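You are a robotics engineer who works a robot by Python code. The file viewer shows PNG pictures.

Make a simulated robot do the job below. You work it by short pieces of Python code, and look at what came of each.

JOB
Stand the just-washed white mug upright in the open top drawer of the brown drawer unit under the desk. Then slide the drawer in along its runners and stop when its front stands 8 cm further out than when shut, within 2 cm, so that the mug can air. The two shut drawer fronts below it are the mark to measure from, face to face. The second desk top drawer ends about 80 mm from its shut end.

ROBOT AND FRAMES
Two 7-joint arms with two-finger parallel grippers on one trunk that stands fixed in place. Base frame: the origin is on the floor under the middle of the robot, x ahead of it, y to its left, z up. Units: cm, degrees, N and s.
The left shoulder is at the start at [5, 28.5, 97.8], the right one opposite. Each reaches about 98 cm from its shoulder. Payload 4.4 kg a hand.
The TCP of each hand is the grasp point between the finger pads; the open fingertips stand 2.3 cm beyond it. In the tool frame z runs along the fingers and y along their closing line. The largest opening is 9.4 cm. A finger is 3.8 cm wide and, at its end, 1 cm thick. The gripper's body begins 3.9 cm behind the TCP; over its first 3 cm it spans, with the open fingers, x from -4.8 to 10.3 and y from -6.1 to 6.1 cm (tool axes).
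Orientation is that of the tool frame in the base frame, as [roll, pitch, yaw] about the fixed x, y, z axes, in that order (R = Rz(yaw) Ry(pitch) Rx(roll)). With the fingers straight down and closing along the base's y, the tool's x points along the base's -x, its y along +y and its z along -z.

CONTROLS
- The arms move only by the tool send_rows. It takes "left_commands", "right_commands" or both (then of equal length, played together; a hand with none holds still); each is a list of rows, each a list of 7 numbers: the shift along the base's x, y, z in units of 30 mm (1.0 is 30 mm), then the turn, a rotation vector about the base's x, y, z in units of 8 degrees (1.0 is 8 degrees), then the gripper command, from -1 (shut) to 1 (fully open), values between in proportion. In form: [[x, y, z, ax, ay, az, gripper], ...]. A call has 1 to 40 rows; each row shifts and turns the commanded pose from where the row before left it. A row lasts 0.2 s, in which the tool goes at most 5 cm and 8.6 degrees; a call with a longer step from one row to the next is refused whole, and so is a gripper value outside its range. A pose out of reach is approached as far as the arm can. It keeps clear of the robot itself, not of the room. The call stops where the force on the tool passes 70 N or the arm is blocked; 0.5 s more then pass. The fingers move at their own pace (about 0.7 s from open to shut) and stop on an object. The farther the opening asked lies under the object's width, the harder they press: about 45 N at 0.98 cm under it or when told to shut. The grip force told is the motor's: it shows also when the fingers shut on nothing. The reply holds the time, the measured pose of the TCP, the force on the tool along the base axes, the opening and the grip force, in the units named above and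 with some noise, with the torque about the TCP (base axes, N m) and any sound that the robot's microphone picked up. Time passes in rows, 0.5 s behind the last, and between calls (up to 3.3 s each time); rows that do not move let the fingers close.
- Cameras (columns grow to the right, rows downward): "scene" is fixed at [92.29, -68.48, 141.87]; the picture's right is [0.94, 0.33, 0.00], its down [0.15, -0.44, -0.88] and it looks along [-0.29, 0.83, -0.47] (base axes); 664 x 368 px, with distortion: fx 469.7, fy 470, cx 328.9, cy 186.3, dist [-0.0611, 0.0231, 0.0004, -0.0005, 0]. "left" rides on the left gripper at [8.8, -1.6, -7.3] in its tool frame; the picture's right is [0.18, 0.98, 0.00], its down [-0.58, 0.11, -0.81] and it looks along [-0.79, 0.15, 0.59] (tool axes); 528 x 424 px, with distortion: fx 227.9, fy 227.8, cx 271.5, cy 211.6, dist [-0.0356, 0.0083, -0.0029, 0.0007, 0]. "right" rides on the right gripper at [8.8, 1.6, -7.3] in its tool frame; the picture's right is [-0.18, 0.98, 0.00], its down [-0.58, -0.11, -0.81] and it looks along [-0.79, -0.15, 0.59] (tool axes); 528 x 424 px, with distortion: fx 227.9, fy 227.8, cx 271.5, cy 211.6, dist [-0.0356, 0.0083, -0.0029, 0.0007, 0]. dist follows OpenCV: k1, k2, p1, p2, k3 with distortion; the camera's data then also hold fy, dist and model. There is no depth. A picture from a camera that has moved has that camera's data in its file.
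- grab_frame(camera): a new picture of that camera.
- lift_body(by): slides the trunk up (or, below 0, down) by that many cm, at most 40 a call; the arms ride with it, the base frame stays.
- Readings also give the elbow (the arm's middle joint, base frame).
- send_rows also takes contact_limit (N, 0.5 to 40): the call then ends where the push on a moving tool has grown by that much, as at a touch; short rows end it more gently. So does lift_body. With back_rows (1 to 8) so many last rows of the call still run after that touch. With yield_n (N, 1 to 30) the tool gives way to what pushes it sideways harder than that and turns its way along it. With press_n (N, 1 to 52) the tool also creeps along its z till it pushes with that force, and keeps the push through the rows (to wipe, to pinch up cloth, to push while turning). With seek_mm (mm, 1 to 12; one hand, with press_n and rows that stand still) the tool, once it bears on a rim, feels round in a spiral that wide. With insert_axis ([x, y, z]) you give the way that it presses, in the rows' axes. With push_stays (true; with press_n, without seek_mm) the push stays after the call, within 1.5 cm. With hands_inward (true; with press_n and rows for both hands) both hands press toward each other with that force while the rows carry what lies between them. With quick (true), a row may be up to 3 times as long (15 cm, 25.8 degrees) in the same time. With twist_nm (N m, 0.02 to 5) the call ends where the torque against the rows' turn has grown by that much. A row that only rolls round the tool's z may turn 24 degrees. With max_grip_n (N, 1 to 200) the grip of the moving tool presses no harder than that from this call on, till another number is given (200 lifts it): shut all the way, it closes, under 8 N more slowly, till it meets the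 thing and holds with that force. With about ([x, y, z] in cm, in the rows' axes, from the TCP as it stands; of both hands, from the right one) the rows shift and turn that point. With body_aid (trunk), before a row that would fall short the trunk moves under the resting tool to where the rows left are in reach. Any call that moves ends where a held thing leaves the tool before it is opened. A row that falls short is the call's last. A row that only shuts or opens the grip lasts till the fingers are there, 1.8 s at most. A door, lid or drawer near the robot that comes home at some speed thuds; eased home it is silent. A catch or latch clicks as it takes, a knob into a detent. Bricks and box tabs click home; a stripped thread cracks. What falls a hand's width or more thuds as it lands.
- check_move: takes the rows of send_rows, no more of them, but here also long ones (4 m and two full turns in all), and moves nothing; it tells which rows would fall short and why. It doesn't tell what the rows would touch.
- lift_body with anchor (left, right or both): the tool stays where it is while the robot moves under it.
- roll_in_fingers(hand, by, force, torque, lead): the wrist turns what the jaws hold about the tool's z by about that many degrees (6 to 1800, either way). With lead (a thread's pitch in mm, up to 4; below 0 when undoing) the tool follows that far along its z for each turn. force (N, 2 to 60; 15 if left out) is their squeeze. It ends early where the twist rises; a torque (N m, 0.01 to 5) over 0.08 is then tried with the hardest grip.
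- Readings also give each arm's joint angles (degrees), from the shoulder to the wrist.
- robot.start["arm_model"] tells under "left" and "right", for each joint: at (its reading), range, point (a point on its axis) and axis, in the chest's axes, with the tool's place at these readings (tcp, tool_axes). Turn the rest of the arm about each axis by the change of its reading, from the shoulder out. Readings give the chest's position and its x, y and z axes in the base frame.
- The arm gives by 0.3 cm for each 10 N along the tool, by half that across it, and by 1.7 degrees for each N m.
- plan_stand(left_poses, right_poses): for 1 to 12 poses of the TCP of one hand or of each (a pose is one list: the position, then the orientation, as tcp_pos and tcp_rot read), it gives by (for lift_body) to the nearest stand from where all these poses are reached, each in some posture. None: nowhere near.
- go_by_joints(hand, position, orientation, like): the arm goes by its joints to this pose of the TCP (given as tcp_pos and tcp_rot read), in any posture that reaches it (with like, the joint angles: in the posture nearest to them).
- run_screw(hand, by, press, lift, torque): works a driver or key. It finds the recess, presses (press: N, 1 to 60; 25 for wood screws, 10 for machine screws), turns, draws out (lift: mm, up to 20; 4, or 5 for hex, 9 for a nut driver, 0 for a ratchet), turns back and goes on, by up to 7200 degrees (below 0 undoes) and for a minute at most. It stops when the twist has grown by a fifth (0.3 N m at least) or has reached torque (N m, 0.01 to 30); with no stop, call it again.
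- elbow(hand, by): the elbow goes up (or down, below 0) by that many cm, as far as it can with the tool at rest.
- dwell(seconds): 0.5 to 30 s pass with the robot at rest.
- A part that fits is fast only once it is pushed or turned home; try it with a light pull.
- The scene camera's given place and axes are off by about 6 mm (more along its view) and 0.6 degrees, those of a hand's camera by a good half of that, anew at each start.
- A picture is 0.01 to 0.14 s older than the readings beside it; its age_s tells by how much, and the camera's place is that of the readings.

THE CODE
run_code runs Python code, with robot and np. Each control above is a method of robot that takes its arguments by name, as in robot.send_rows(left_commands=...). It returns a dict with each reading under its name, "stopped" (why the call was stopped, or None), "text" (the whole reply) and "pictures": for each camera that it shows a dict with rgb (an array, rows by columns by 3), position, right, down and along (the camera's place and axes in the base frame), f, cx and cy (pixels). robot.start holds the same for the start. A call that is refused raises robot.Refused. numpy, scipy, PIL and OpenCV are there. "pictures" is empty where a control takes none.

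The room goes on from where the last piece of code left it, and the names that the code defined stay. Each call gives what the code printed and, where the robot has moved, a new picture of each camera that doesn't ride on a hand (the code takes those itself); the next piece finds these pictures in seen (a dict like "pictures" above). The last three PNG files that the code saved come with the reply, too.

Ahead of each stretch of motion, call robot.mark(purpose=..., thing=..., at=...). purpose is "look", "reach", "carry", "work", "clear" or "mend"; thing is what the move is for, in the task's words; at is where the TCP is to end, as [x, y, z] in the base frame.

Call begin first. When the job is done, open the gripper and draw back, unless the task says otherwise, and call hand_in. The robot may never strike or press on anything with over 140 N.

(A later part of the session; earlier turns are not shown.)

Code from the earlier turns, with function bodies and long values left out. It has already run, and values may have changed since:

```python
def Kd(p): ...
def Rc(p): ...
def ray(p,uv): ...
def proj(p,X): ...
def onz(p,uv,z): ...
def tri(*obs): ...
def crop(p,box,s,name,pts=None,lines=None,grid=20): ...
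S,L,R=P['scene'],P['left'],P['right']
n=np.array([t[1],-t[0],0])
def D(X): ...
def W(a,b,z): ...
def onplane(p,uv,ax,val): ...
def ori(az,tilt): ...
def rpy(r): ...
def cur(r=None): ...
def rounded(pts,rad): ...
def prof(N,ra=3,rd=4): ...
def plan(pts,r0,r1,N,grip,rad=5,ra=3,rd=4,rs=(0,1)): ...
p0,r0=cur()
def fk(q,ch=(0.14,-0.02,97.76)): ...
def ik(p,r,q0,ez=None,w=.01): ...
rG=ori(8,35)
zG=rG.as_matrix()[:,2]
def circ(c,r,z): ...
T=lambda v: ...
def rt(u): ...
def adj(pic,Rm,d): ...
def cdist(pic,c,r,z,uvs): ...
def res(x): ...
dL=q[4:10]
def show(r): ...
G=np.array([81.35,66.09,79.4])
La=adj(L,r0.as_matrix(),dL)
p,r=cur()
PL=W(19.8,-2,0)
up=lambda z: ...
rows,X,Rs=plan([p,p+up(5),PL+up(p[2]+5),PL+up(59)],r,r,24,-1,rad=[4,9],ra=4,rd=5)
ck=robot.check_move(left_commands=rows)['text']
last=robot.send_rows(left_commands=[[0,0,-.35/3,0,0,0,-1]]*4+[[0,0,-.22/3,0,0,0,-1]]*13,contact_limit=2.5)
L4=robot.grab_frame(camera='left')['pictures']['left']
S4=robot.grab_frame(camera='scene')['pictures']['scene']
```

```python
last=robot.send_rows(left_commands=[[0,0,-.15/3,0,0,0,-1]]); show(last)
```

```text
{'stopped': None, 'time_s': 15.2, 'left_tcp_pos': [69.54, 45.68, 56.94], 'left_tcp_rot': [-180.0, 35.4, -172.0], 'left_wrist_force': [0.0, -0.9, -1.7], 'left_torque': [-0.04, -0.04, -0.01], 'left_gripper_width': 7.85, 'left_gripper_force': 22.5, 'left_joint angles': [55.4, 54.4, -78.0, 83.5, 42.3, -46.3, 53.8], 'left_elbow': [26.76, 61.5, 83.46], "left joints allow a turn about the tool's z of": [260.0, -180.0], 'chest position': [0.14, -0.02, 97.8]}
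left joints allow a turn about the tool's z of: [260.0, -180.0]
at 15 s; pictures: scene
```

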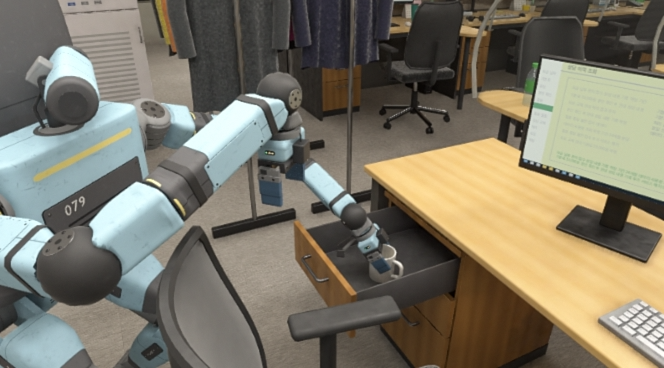

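```python
for LL in (L,La):
    print('bar ends',D(tri((S,(302.2,258.5)),(LL,(181,60.5)))[0]),D(tri((S,(317.5,280)),(LL,(143,99.5)))[0]),'mid',D(onz(LL,(161,77.5),58.15)))
azN=44.56; rP=ori(azN,58); zP=rP.as_matrix()[:,2]
p,r=cur(); PP=W(-8,0,59.6)
way=[p,p+up(12.5)-2.5*np.array([np.cos(np.radians(8)),np.sin(np.radians(8)),0]),W(-8.5,0,69.5),PP]
N=22; g=[1]*6+list(np.linspace(1,-1,9))[1:]+[-1]*8
rows,X,Rs=plan(way,r,rP,N,g,rad=[6,6],ra=4,rd=4,rs=(.18,.9))
tips=np.array([[x,y,z] for x in(-1.9,1.9) for y in(-5.7,0,5.7) for z in(2.3,-2)]); cam=np.array([[x,y,z] for x in(8,11.5) for y in(-3.5,0.5) for z in(-5.8,-10)])
for x,rr,gg in zip(X,Rs,[1]+g):
    tp=np.array([D(v) for v in x+rr.apply(tips)]); cp=np.array([D(v) for v in x+rr.apply(cam)])
    print(D(x).round(1),round(gg,2),'tips a',tp[:,0].min().round(1),tp[:,0].max().round(1),'z',tp[:,2].min().round(1),'cam a',cp[:,0].min().round(1),cp[:,0].max().round(1),'z',cp[:,2].min().round(1))
push=[[*(n*3/3),0,0,0,-1]]*10
print(robot.check_move(left_commands=rows+[[float(v) for v in q] for q in push])['text'])
```

```text
bar ends [-2.93  5.37 58.39] [-2.84 -5.57 58.43] mid [-3.17  0.29 58.15]
bar ends [-3.28  5.56 58.22] [-3.2  -5.38 58.24] mid [-3.96  0.74 58.15]
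[19.9 -1.8 56.9] 1 tips a 14.4 25.6 z 54.0 cam a 5.7 12.3 z 55.0
[19.9 -1.7 57.4] 1 tips a 14.3 25.6 z 54.4 cam a 5.6 12.2 z 55.4
[19.7 -1.6 58.4] 1 tips a 14.1 25.4 z 55.4 cam a 5.4 12.1 z 56.4
[19.4 -1.4 60. ] 1 tips a 13.9 25.2 z 57.0 cam a 5.2 11.8 z 58.0
[19.1 -1.1 62.2] 1 tips a 13.5 24.8 z 59.2 cam a 4.8 11.4 z 60.3
[18.6 -0.9 64.6] 1 tips a 13.1 24.4 z 61.6 cam a 4.4 11.0 z 62.6
[17.7 -0.6 66.8] 1 tips a 12.2 23.3 z 63.8 cam a 3.1 9.8 z 64.5
[16.  -0.4 68.5] 0.75 tips a 10.7 21.4 z 65.4 cam a 1.1 7.8 z 65.8
[13.7 -0.2 69.3] 0.5 tips a 8.6 19.0 z 66.2 cam a -1.4 5.3 z 66.2
[11.3 -0.2 69.5] 0.25 tips a 6.3 16.4 z 66.3 cam a -4.0 2.7 z 66.0
[ 8.8 -0.2 69.5] 0.0 tips a 4.1 13.8 z 66.3 cam a -6.5 0.0 z 65.6
[ 6.4 -0.2 69.5] -0.25 tips a 1.8 11.2 z 66.3 cam a -9.0 -2.6 z 65.2
[ 4.  -0.1 69.5] -0.5 tips a -0.4 8.5 z 66.3 cam a -11.5 -5.1 z 64.9
[ 1.5 -0.1 69.5] -0.75 tips a -2.6 5.9 z 66.4 cam a -13.9 -7.6 z 64.5
[-0.9 -0.1 69.5] -1.0 tips a -4.8 3.2 z 66.4 cam a -16.3 -10.1 z 64.2
[-3.3 -0.  69.4] -1 tips a -7.0 0.5 z 66.4 cam a -18.6 -12.6 z 63.8
[-5.7 -0.  68.9] -1 tips a -9.0 -2.1 z 65.9 cam a -20.8 -15.0 z 62.9
[-7.5 -0.  67.3] -1 tips a -10.6 -4.1 z 64.3 cam a -22.4 -16.7 z 61.0
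[-8.2 -0.  65. ] -1 tips a -11.0 -5.1 z 62.1 cam a -22.8 -17.4 z 58.4
[-8.2  0.  62.7] -1 tips a -10.9 -5.2 z 59.9 cam a -22.7 -17.3 z 56.0
[-8.1 -0.  61.1] -1 tips a -10.8 -5.1 z 58.2 cam a -22.6 -17.2 z 54.4
[-8. -0. 60.] -1 tips a -10.7 -5.1 z 57.2 cam a -22.6 -17.2 z 53.4
[-8.  -0.  59.6] -1 tips a -10.7 -5.0 z 56.8 cam a -22.6 -17.2 z 52.9
every row is in reach
at 15 s; pictures: scene
```

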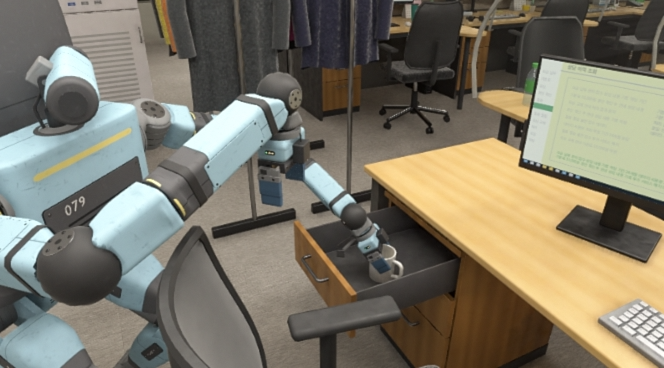

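```python
robot.mark(purpose='clear',thing='white mug',at=p.tolist())
last=robot.send_rows(left_commands=[[0,0,0,0,0,0,1]]); show(last)
if last['left_gripper_width']>9.1:
    p,r=cur(); PP=W(-8.3,0,59.7)
    way=[p,p+up(13.3)-2.0*np.array([np.cos(np.radians(8)),np.sin(np.radians(8)),0]),W(-9,0,70.2),PP]
    rows,X,Rs=plan(way,r,rP,N,g,rad=[6,6],ra=4,rd=4,rs=(.18,.9))
    robot.mark(purpose='reach',thing='top drawer',at=PP.tolist())
    last=robot.send_rows(left_commands=rows); show(last)
    L5=robot.grab_frame(camera='left')['pictures']['left']; crop(L5,(0,0,528,424),2,'a.png',grid=40)
    S5=robot.grab_frame(camera='scene')['pictures']['scene']; crop(S5,(230,180,480,350),5,'b.png')
    R5=robot.grab_frame(camera='right')['pictures']['right']; crop(R5,(328,0,528,190),5,'c.png')
```

```text
{'stopped': None, 'time_s': 15.8, 'left_tcp_pos': [69.56, 45.58, 56.79], 'left_tcp_rot': [-180.0, 35.4, -172.0], 'left_wrist_force': [0.4, 0.4, 0.7], 'left_mean force': [-0.26, 0.05, 0.31], 'left_torque': [-0.01, 0.03, 0.02], 'left_gripper_width': 9.39, 'left_gripper_force': 0.1, 'left_joint angles': [55.3, 54.4, -78.0, 83.4, 42.3, -46.3, 53.8], 'left_elbow': [26.76, 61.5, 83.46], "left joints allow a turn about the tool's z of": [260.0, -180.0], 'chest position': [0.13, -0.03, 97.8]}
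left joints allow a turn about the tool's z of: [260.0, -180.0]
{'stopped': None, 'time_s': 20.7, 'left_tcp_pos': [48.5, 27.09, 59.57], 'left_tcp_rot': [180.0, 58.1, -135.5], 'left_wrist_force': [-0.6, -0.3, -0.3], 'left_torque': [0.01, 0.01, -0.01], 'left_gripper_width': 0.26, 'left_gripper_force': 0.3, 'left_joint angles': [45.3, 42.6, -86.3, 117.2, -2.7, -111.1, 114.9], 'left_elbow': [28.1, 55.22, 75.09], "left joints allow a turn about the tool's z of": [330.0, -100.0], 'chest position': [0.14, -0.02, 97.79]}
left joints allow a turn about the tool's z of: [330.0, -100.0]
at 21 s; pictures: scene, a.png, b.png, c.png
```

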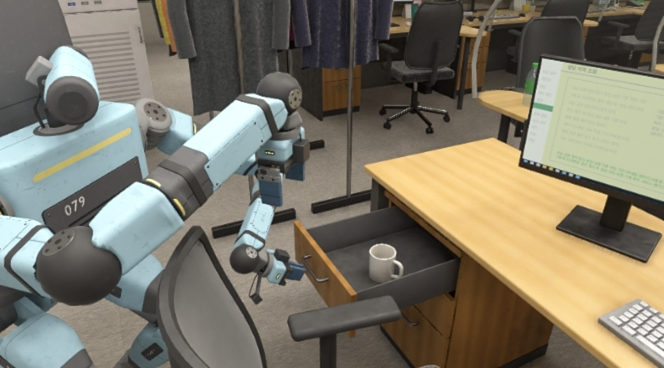

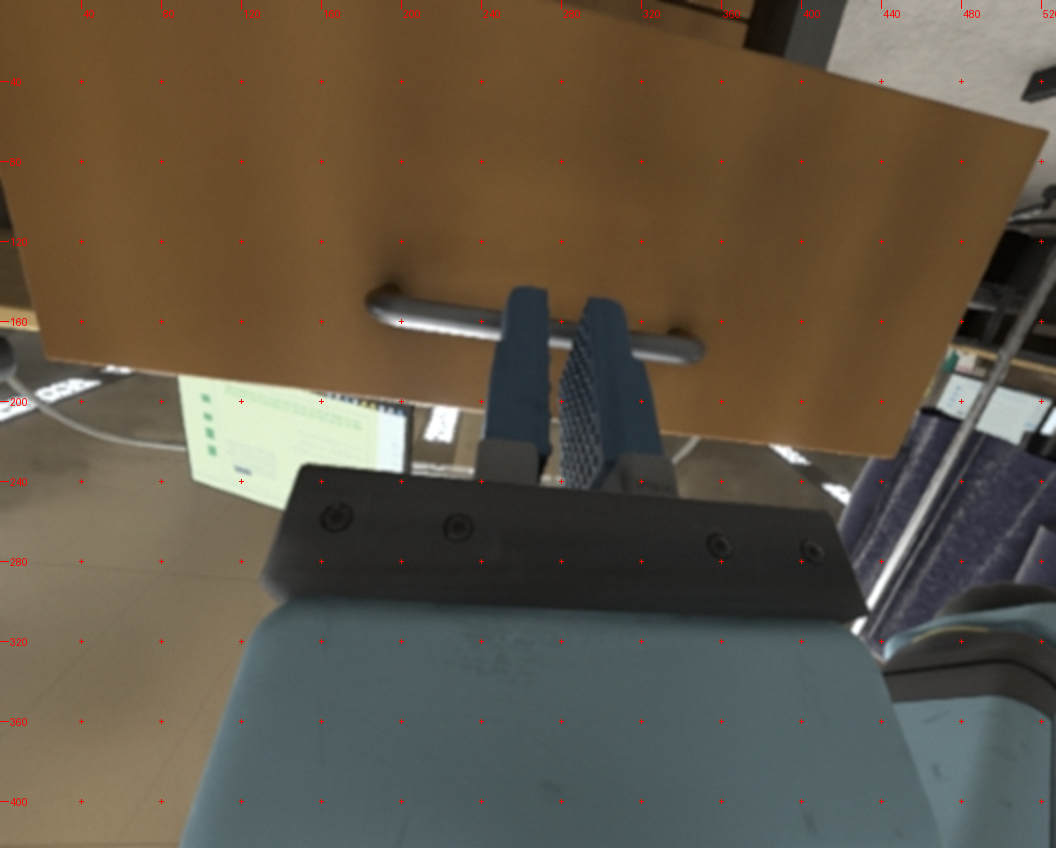

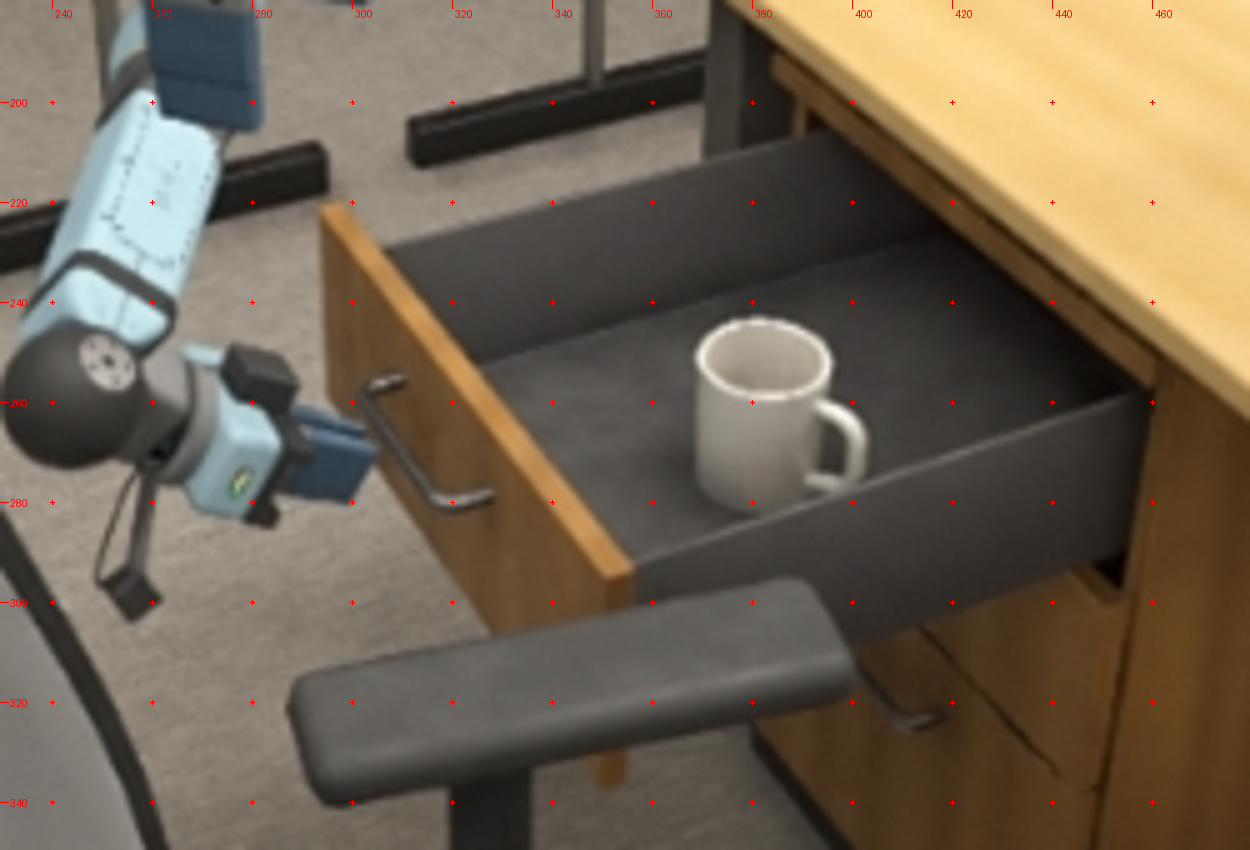

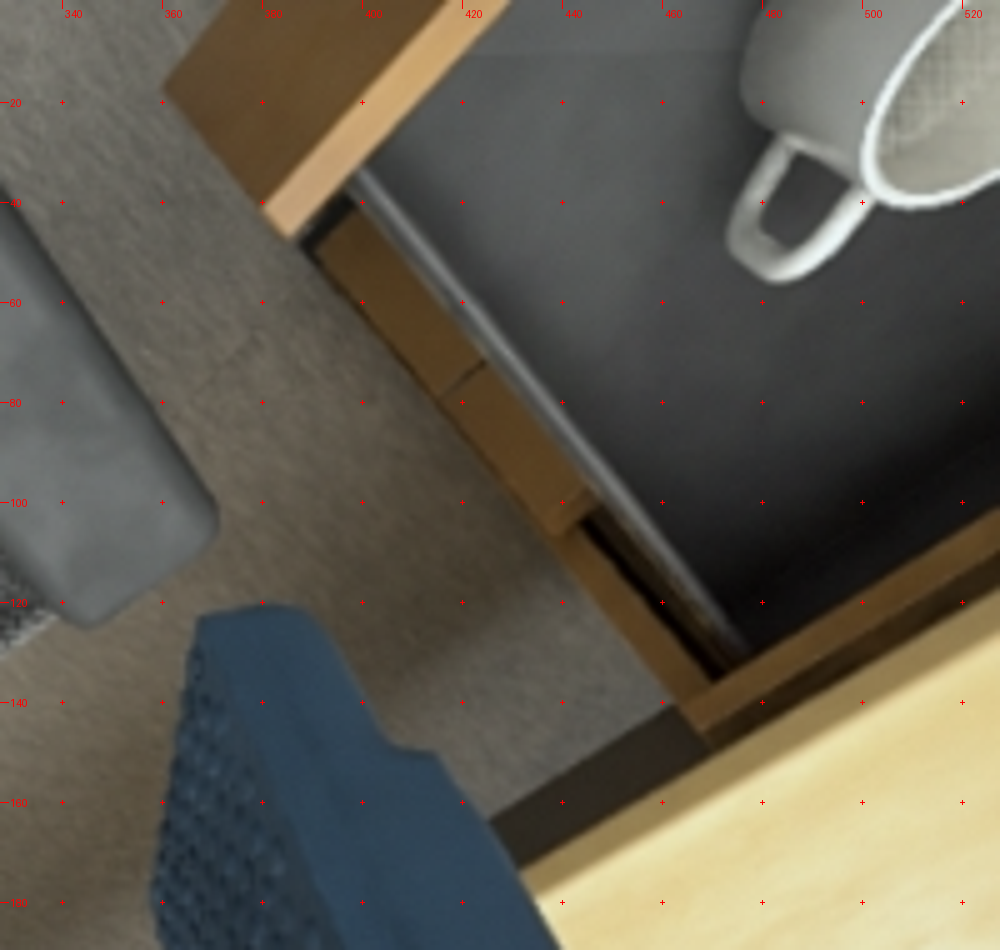

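```python
p,r=cur(); Rm5=r.as_matrix(); print('tcp',D(p),'tip centre',D(p+2.3*Rm5[:,2]))
for LL in (L5,adj(L5,Rm5,dL)):
    print('TL',D(tri((S5,(293.3,221)),(LL,(447.5,228.5)))[0]),'TR',D(tri((S5,(350.6,295.3)),(LL,(22.5,179.5)),(R5,(380.5,40.7)))[0]),'BL',D(tri((S5,(294.8,258)),(LL,(524,65)))[0]))
    print('bar',D(tri((S5,(302.2,258.5)),(LL,(345,174)))[0]),D(tri((S5,(317.5,280)),(LL,(191,153.5)))[0]),D(onplane(LL,(240,161.5),0,-3.0)))
# shut fronts: plane b=-19.3 in the scene picture
for nm,u in [('open top',(350.6,295.3)),('open bottom',(348.5,337.5)),('2nd top',(451.3,300)),('2nd bottom',(444.8,338.3))]: print(nm,D(onplane(S5,u,1,-19.3)))
box=lambda a,z0,z1:[W(a,-19.3,z0),W(a,-19.3,z1),W(a,19.3,z1),W(a,19.3,z0),W(a,-19.3,z0)]
im=dict(S5); im['rgb']=np.clip((np.mean([robot.grab_frame(camera='scene')['pictures']['scene']['rgb'] for _ in range(4)],0))*2,0,255).astype('uint8')
crop(im,(400,235,490,365),8,'a.png',pts=proj(S5,[W(34.15,-19.3,47.8),W(35.8,-19.3,47.8),W(34.15,-19.3,31.9),W(35.8,-19.3,31.9),W(34.15,-19.6,63.4),W(34.15,-19.6,65.9)]),grid=10)
```

```text
tcp [-8.11 -0.25 59.57] tip centre [-6.16 -0.26 58.35]
TL [-0.37 18.99 63.09] TR [ -0.11 -19.21  63.  ] BL [-0.28 19.03 48.7 ]
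bar [-3.07  5.42 58.66] [-2.95 -5.49 58.73] [-3.   -2.01 59.02]
TL [-0.19 19.26 62.85] TR [ -0.11 -19.3   62.76] BL [ 0.07 19.71 48.03]
bar [-2.93  5.48 58.41] [-2.94 -5.65 58.52] [-3.   -2.28 58.62]
open top [  0.08 -19.3   62.62]
open bottom [ -0.18 -19.3   48.12]
2nd top [ 33.97 -19.3   47.96]
2nd bottom [ 33.94 -19.3   32.41]
at 21 s; pictures: a.png
```

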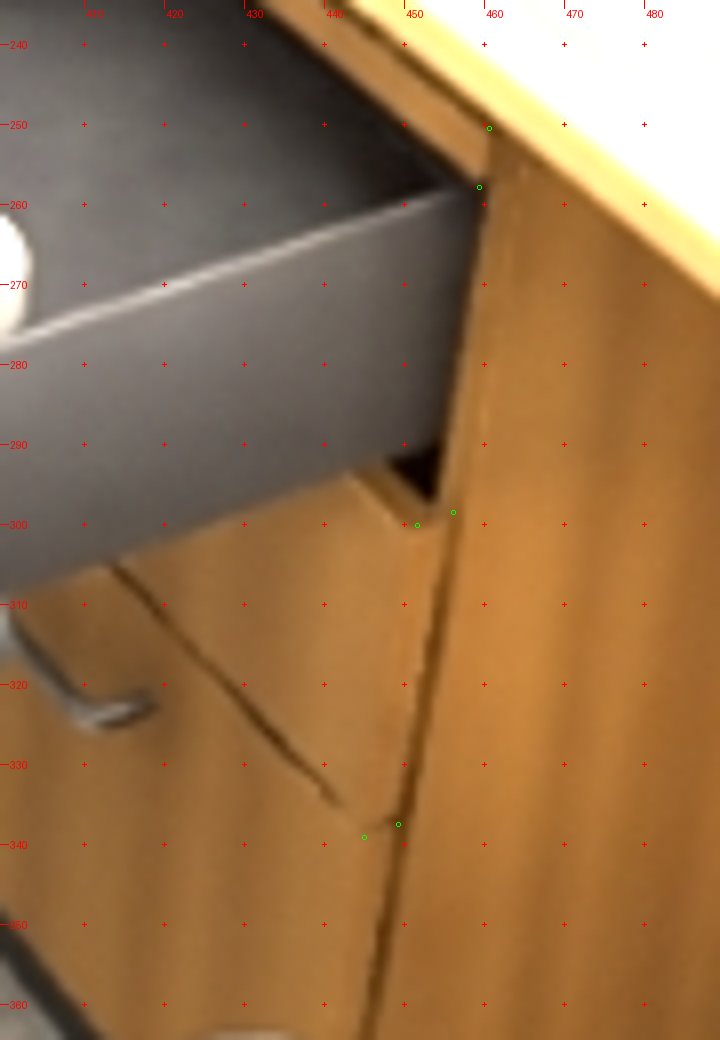

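```python
steps=[.4,.6,.6,.5,.4,.4,.5,.7,.9,1.1]; tail=[1.1,.95,.8,.6,.45,.3,.2,.1]
mid=28.4-sum(steps)-sum(tail); k=15; steps=steps+[mid/k]*k+tail
rows=[[float(n[0]*s/3),float(n[1]*s/3),(.1/3 if i<3 else 0),0,0,0,-1] for i,s in enumerate(steps)]
ck=robot.check_move(left_commands=rows)['text']; print(len(rows),mid/k,ck)
if 'every row' in ck:
    robot.mark(purpose='work',thing='top drawer',at=(p+28.4*n+up(.3)).tolist())
    last=robot.send_rows(left_commands=rows); show(last); print(D(cur()[0]))
    L6=robot.grab_frame(camera='left')['pictures']['left']; crop(L6,(0,0,528,424),2,'a.png',grid=40)
    S6=robot.grab_frame(camera='scene')['pictures']['scene']; im=dict(S6); im['rgb']=np.clip(S6['rgb']*1.5,0,255).astype('uint8'); crop(im,(330,180,490,350),6,'b.png',grid=10)
    R6=robot.grab_frame(camera='right')['pictures']['right']; crop(R6,(378,0,528,170),6,'c.png',grid=10)
```

```text
33 1.1866666666666665 every row is in reach
{'stopped': None, 'time_s': 27.6, 'left_tcp_pos': [68.4, 46.95, 60.05], 'left_tcp_rot': [179.9, 58.1, -135.5], 'left_wrist_force': [-2.5, -0.4, 1.5], 'left_torque': [0.04, 0.03, 0.07], 'left_gripper_width': 0.02, 'left_gripper_force': 34.4, 'left_joint angles': [55.0, 50.6, -80.6, 88.0, 7.2, -75.3, 102.8], 'left_elbow': [28.4, 60.0, 82.01], "left joints allow a turn about the tool's z of": [310.0, -130.0], 'chest position': [0.11, -0.03, 97.81]}
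left joints allow a turn about the tool's z of: [310.0, -130.0]
[20.01 -0.07 60.05]
at 28 s; pictures: scene, a.png, b.png, c.png
```

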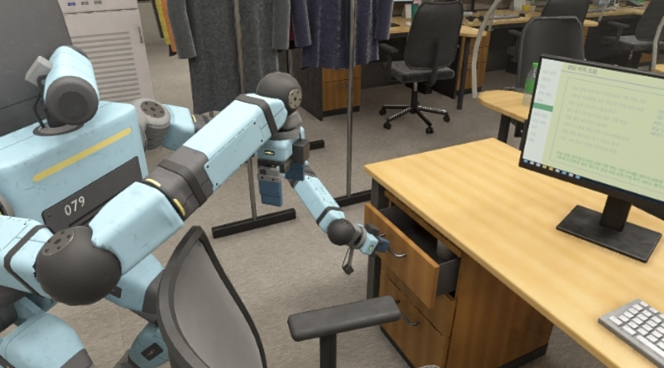

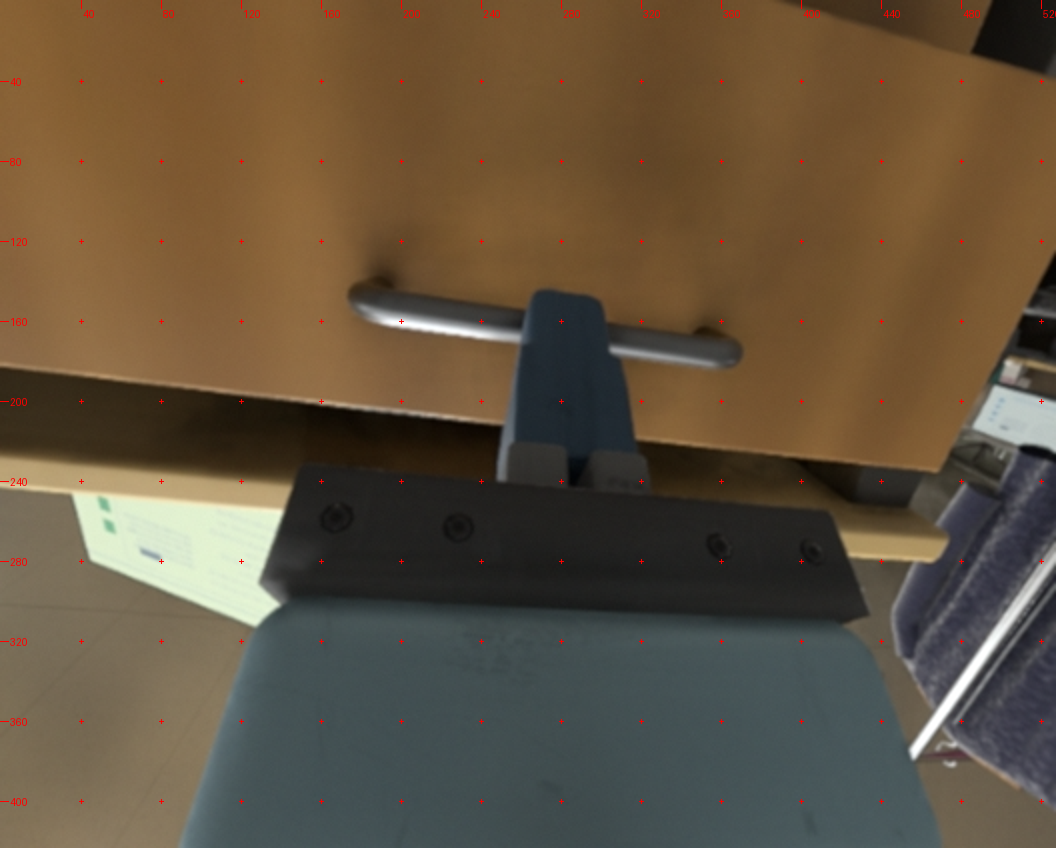

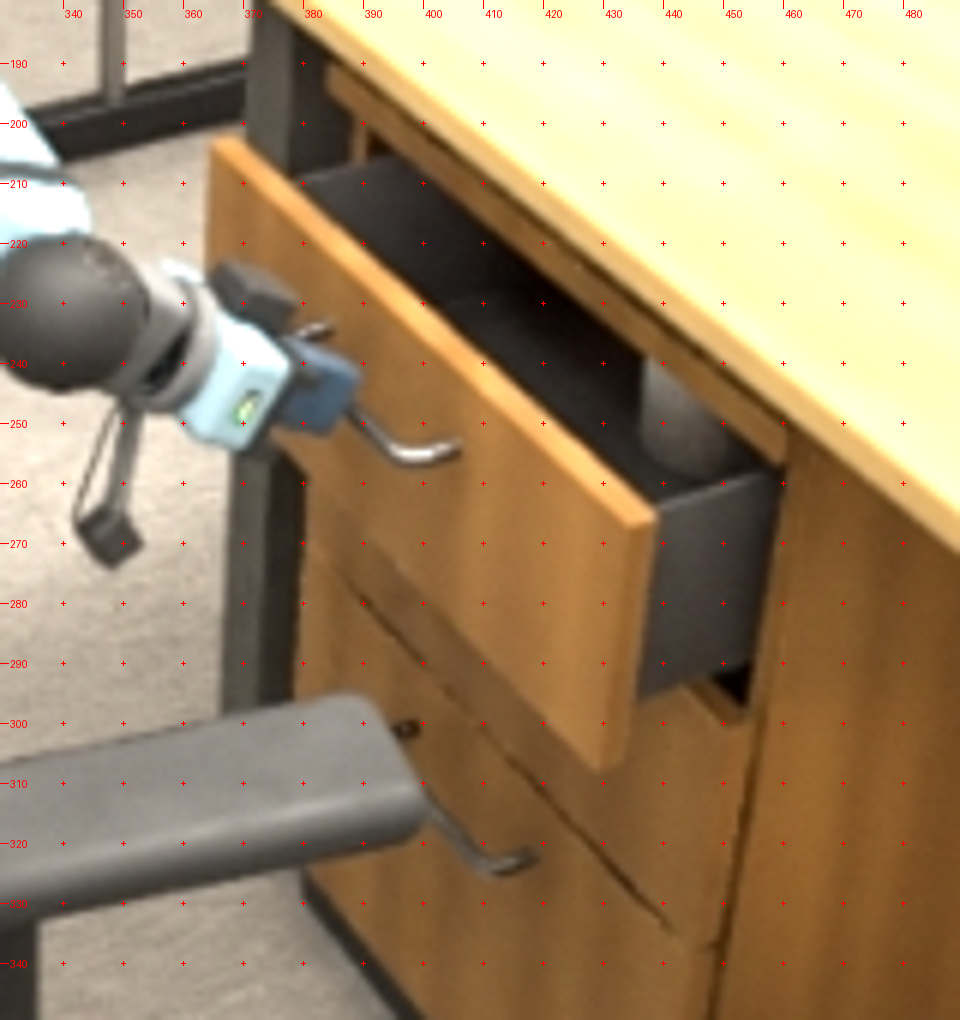

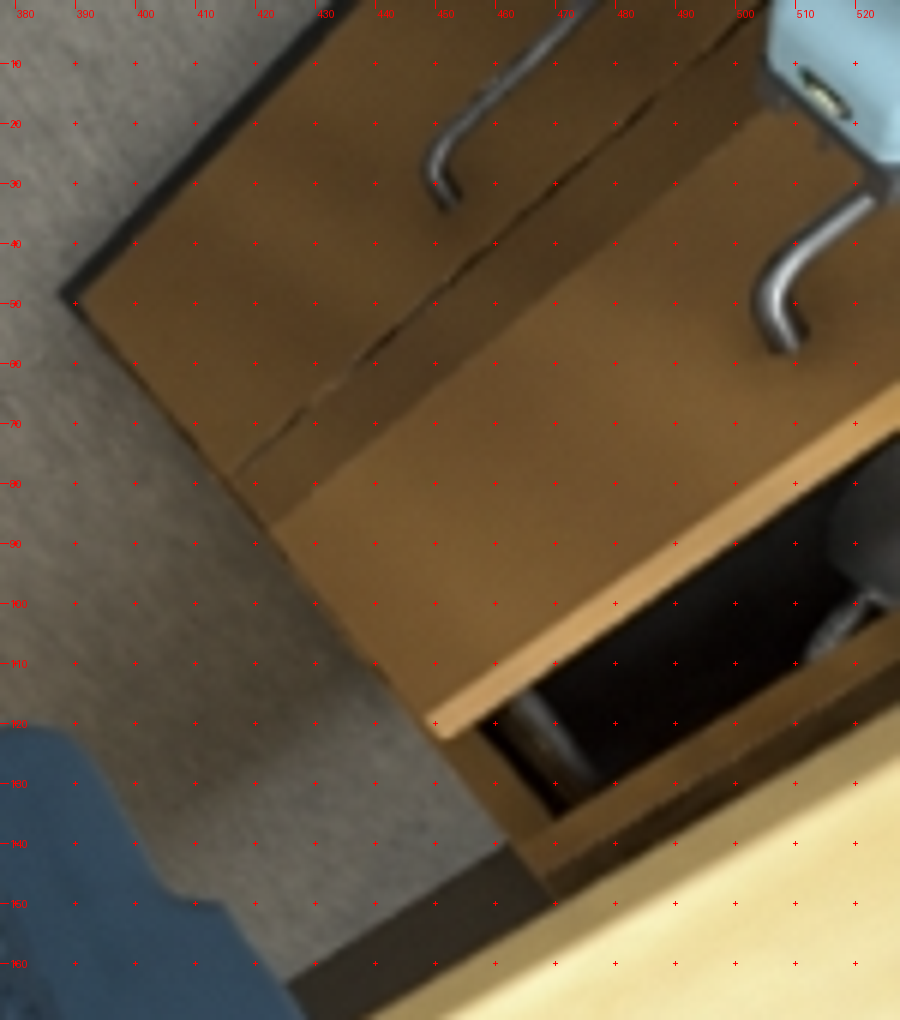

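```python
for nm,u in [('open top',(434.3,267.7)),('open bottom',(428.6,308.3)),('2nd top',(450.5,300.5)),('2nd bottom',(444.3,338))]: print(nm,D(onplane(S6,u,1,-19.3)))
print('tri open top',D(tri((S6,(434.3,267.7)),(R6,(448.2,119.2)))[0]),'bottom',D(tri((S6,(428.6,308.3)),(R6,(422.3,87.3)))[0]),'2nd bottom',D(tri((S6,(444.3,338)),(R6,(415.5,79)))[0]))
print('handle roots: top',D(tri((S6,(405.5,254)),(R6,(509.3,56.5)))[0]),'lowest',D(tri((S6,(418.3,322.3)),(R6,(452.5,33.5)))[0]))
c=W(20.1+25.6,-2,0)[:2]
crop(im,(400,200,490,320),8,'b.png',lines=[proj(S6,circ(c,4,49.5)),proj(S6,circ(c,4,58.5))],grid=0)
```

```text
open top [ 25.84 -19.3   62.61]
open bottom [ 25.79 -19.3   48.02]
2nd top [ 33.68 -19.3   47.88]
2nd bottom [ 33.71 -19.3   32.64]
tri open top [ 25.95 -19.21  62.57] bottom [ 25.86 -19.13  47.76] 2nd bottom [ 33.71 -19.17  32.37]
handle roots: top [26.06 -5.52 58.05] lowest [33.92 -5.72 27.17]
at 28 s; pictures: b.png
```

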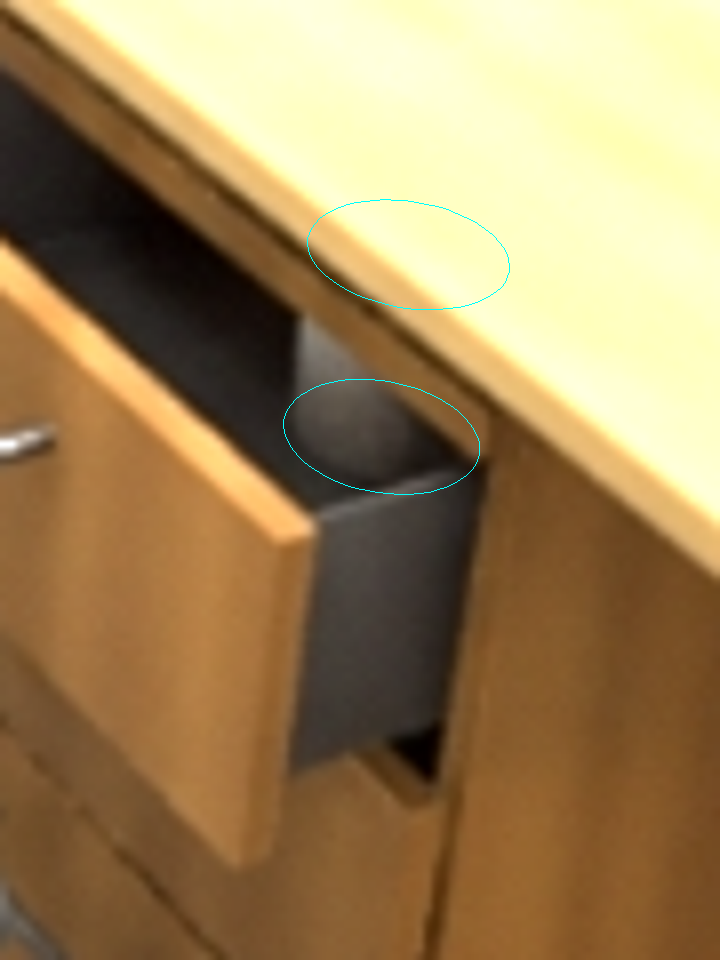

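```python
p,r=cur(); E=p-15*n+up(11)
rows,X,Rs=plan([p,p-5*n+up(1.5),E],r,r,10,[-1,-1,-1,-.5,0,.5,1,1,1,1],rad=3,ra=3,rd=3)
ck=robot.check_move(left_commands=rows)['text']; print(ck)
if 'every row' in ck:
    robot.mark(purpose='clear',thing='top drawer',at=E.tolist())
    last=robot.send_rows(left_commands=rows); show(last)
    S7=robot.grab_frame(camera='scene')['pictures']['scene']; im=dict(S7); im['rgb']=np.clip(S7['rgb']*1.5,0,255).astype('uint8'); crop(im,(330,180,490,350),6,'b.png',grid=10,pts=[(434.3,267.7),(428.6,308.3)])
    R7=robot.grab_frame(camera='right')['pictures']['right']; crop(R7,(378,0,528,170),6,'c.png',grid=10,pts=[(448.2,119.2)])
```

```text
every row is in reach
{'stopped': None, 'time_s': 30.1, 'left_tcp_pos': [57.86, 36.66, 70.99], 'left_tcp_rot': [-179.7, 58.2, -135.5], 'left_wrist_force': [-0.2, 0.5, -0.6], 'left_torque': [0.0, 0.01, -0.03], 'left_gripper_width': 9.39, 'left_gripper_force': 0.1, 'left_joint angles': [57.4, 53.7, -78.5, 116.3, 10.0, -100.5, 103.1], 'left_elbow': [27.42, 61.25, 83.71], "left joints allow a turn about the tool's z of": [310.0, -130.0], 'chest position': [0.1, -0.02, 97.9]}
left joints allow a turn about the tool's z of: [310.0, -130.0]
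at 30 s; pictures: scene, b.png, c.png
```

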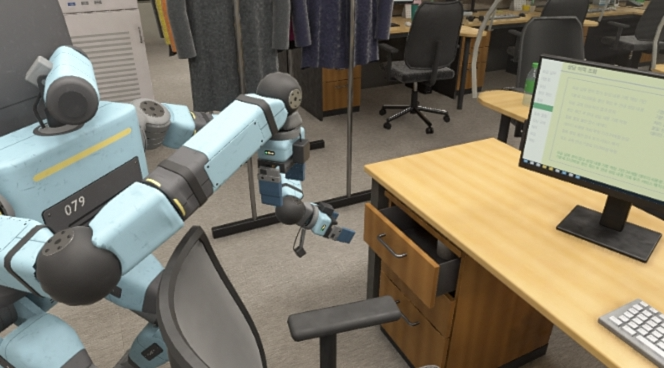

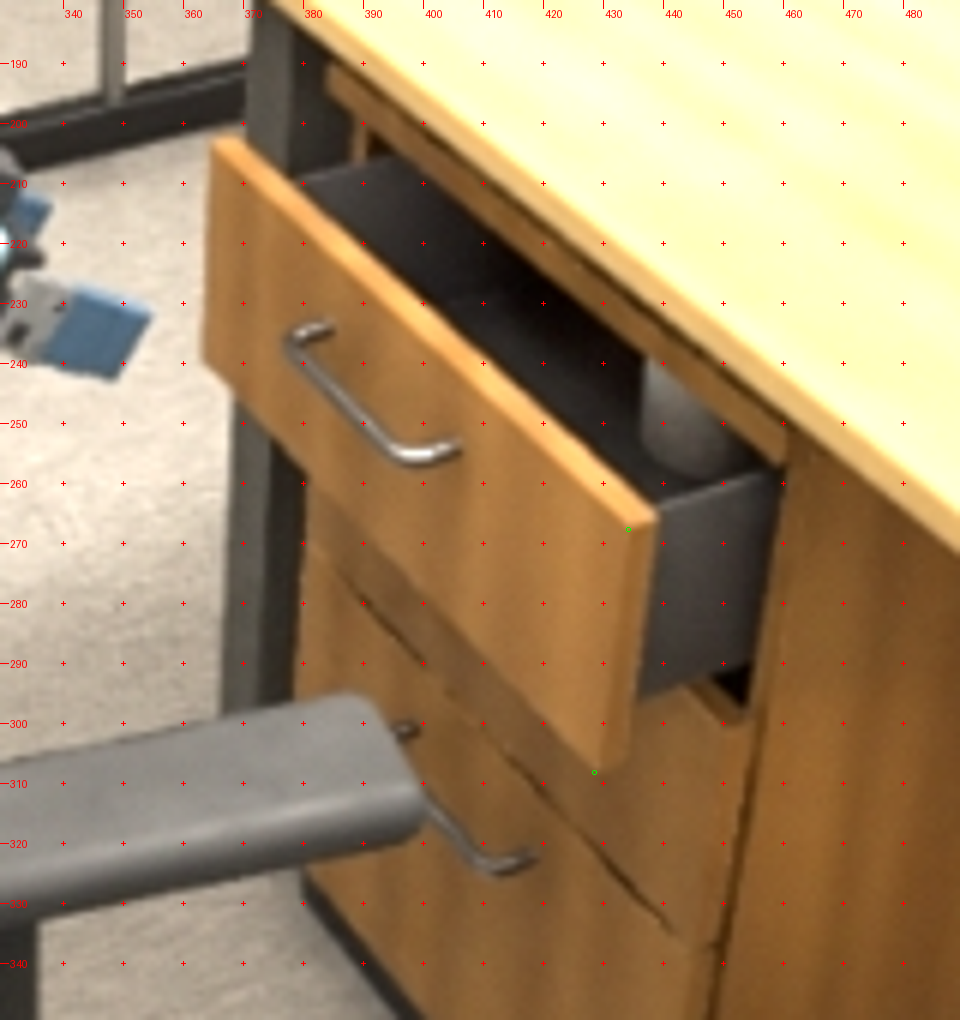

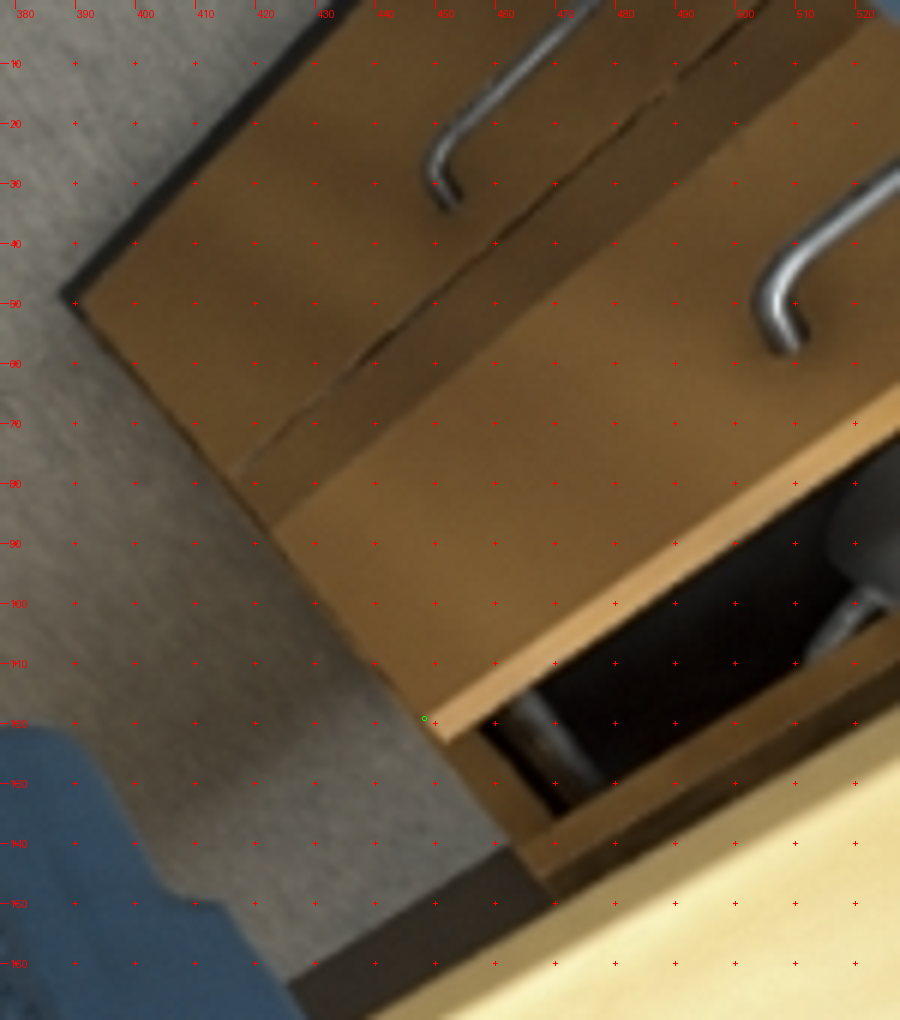

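Request:
hand_in()

```text
Handed in.
```

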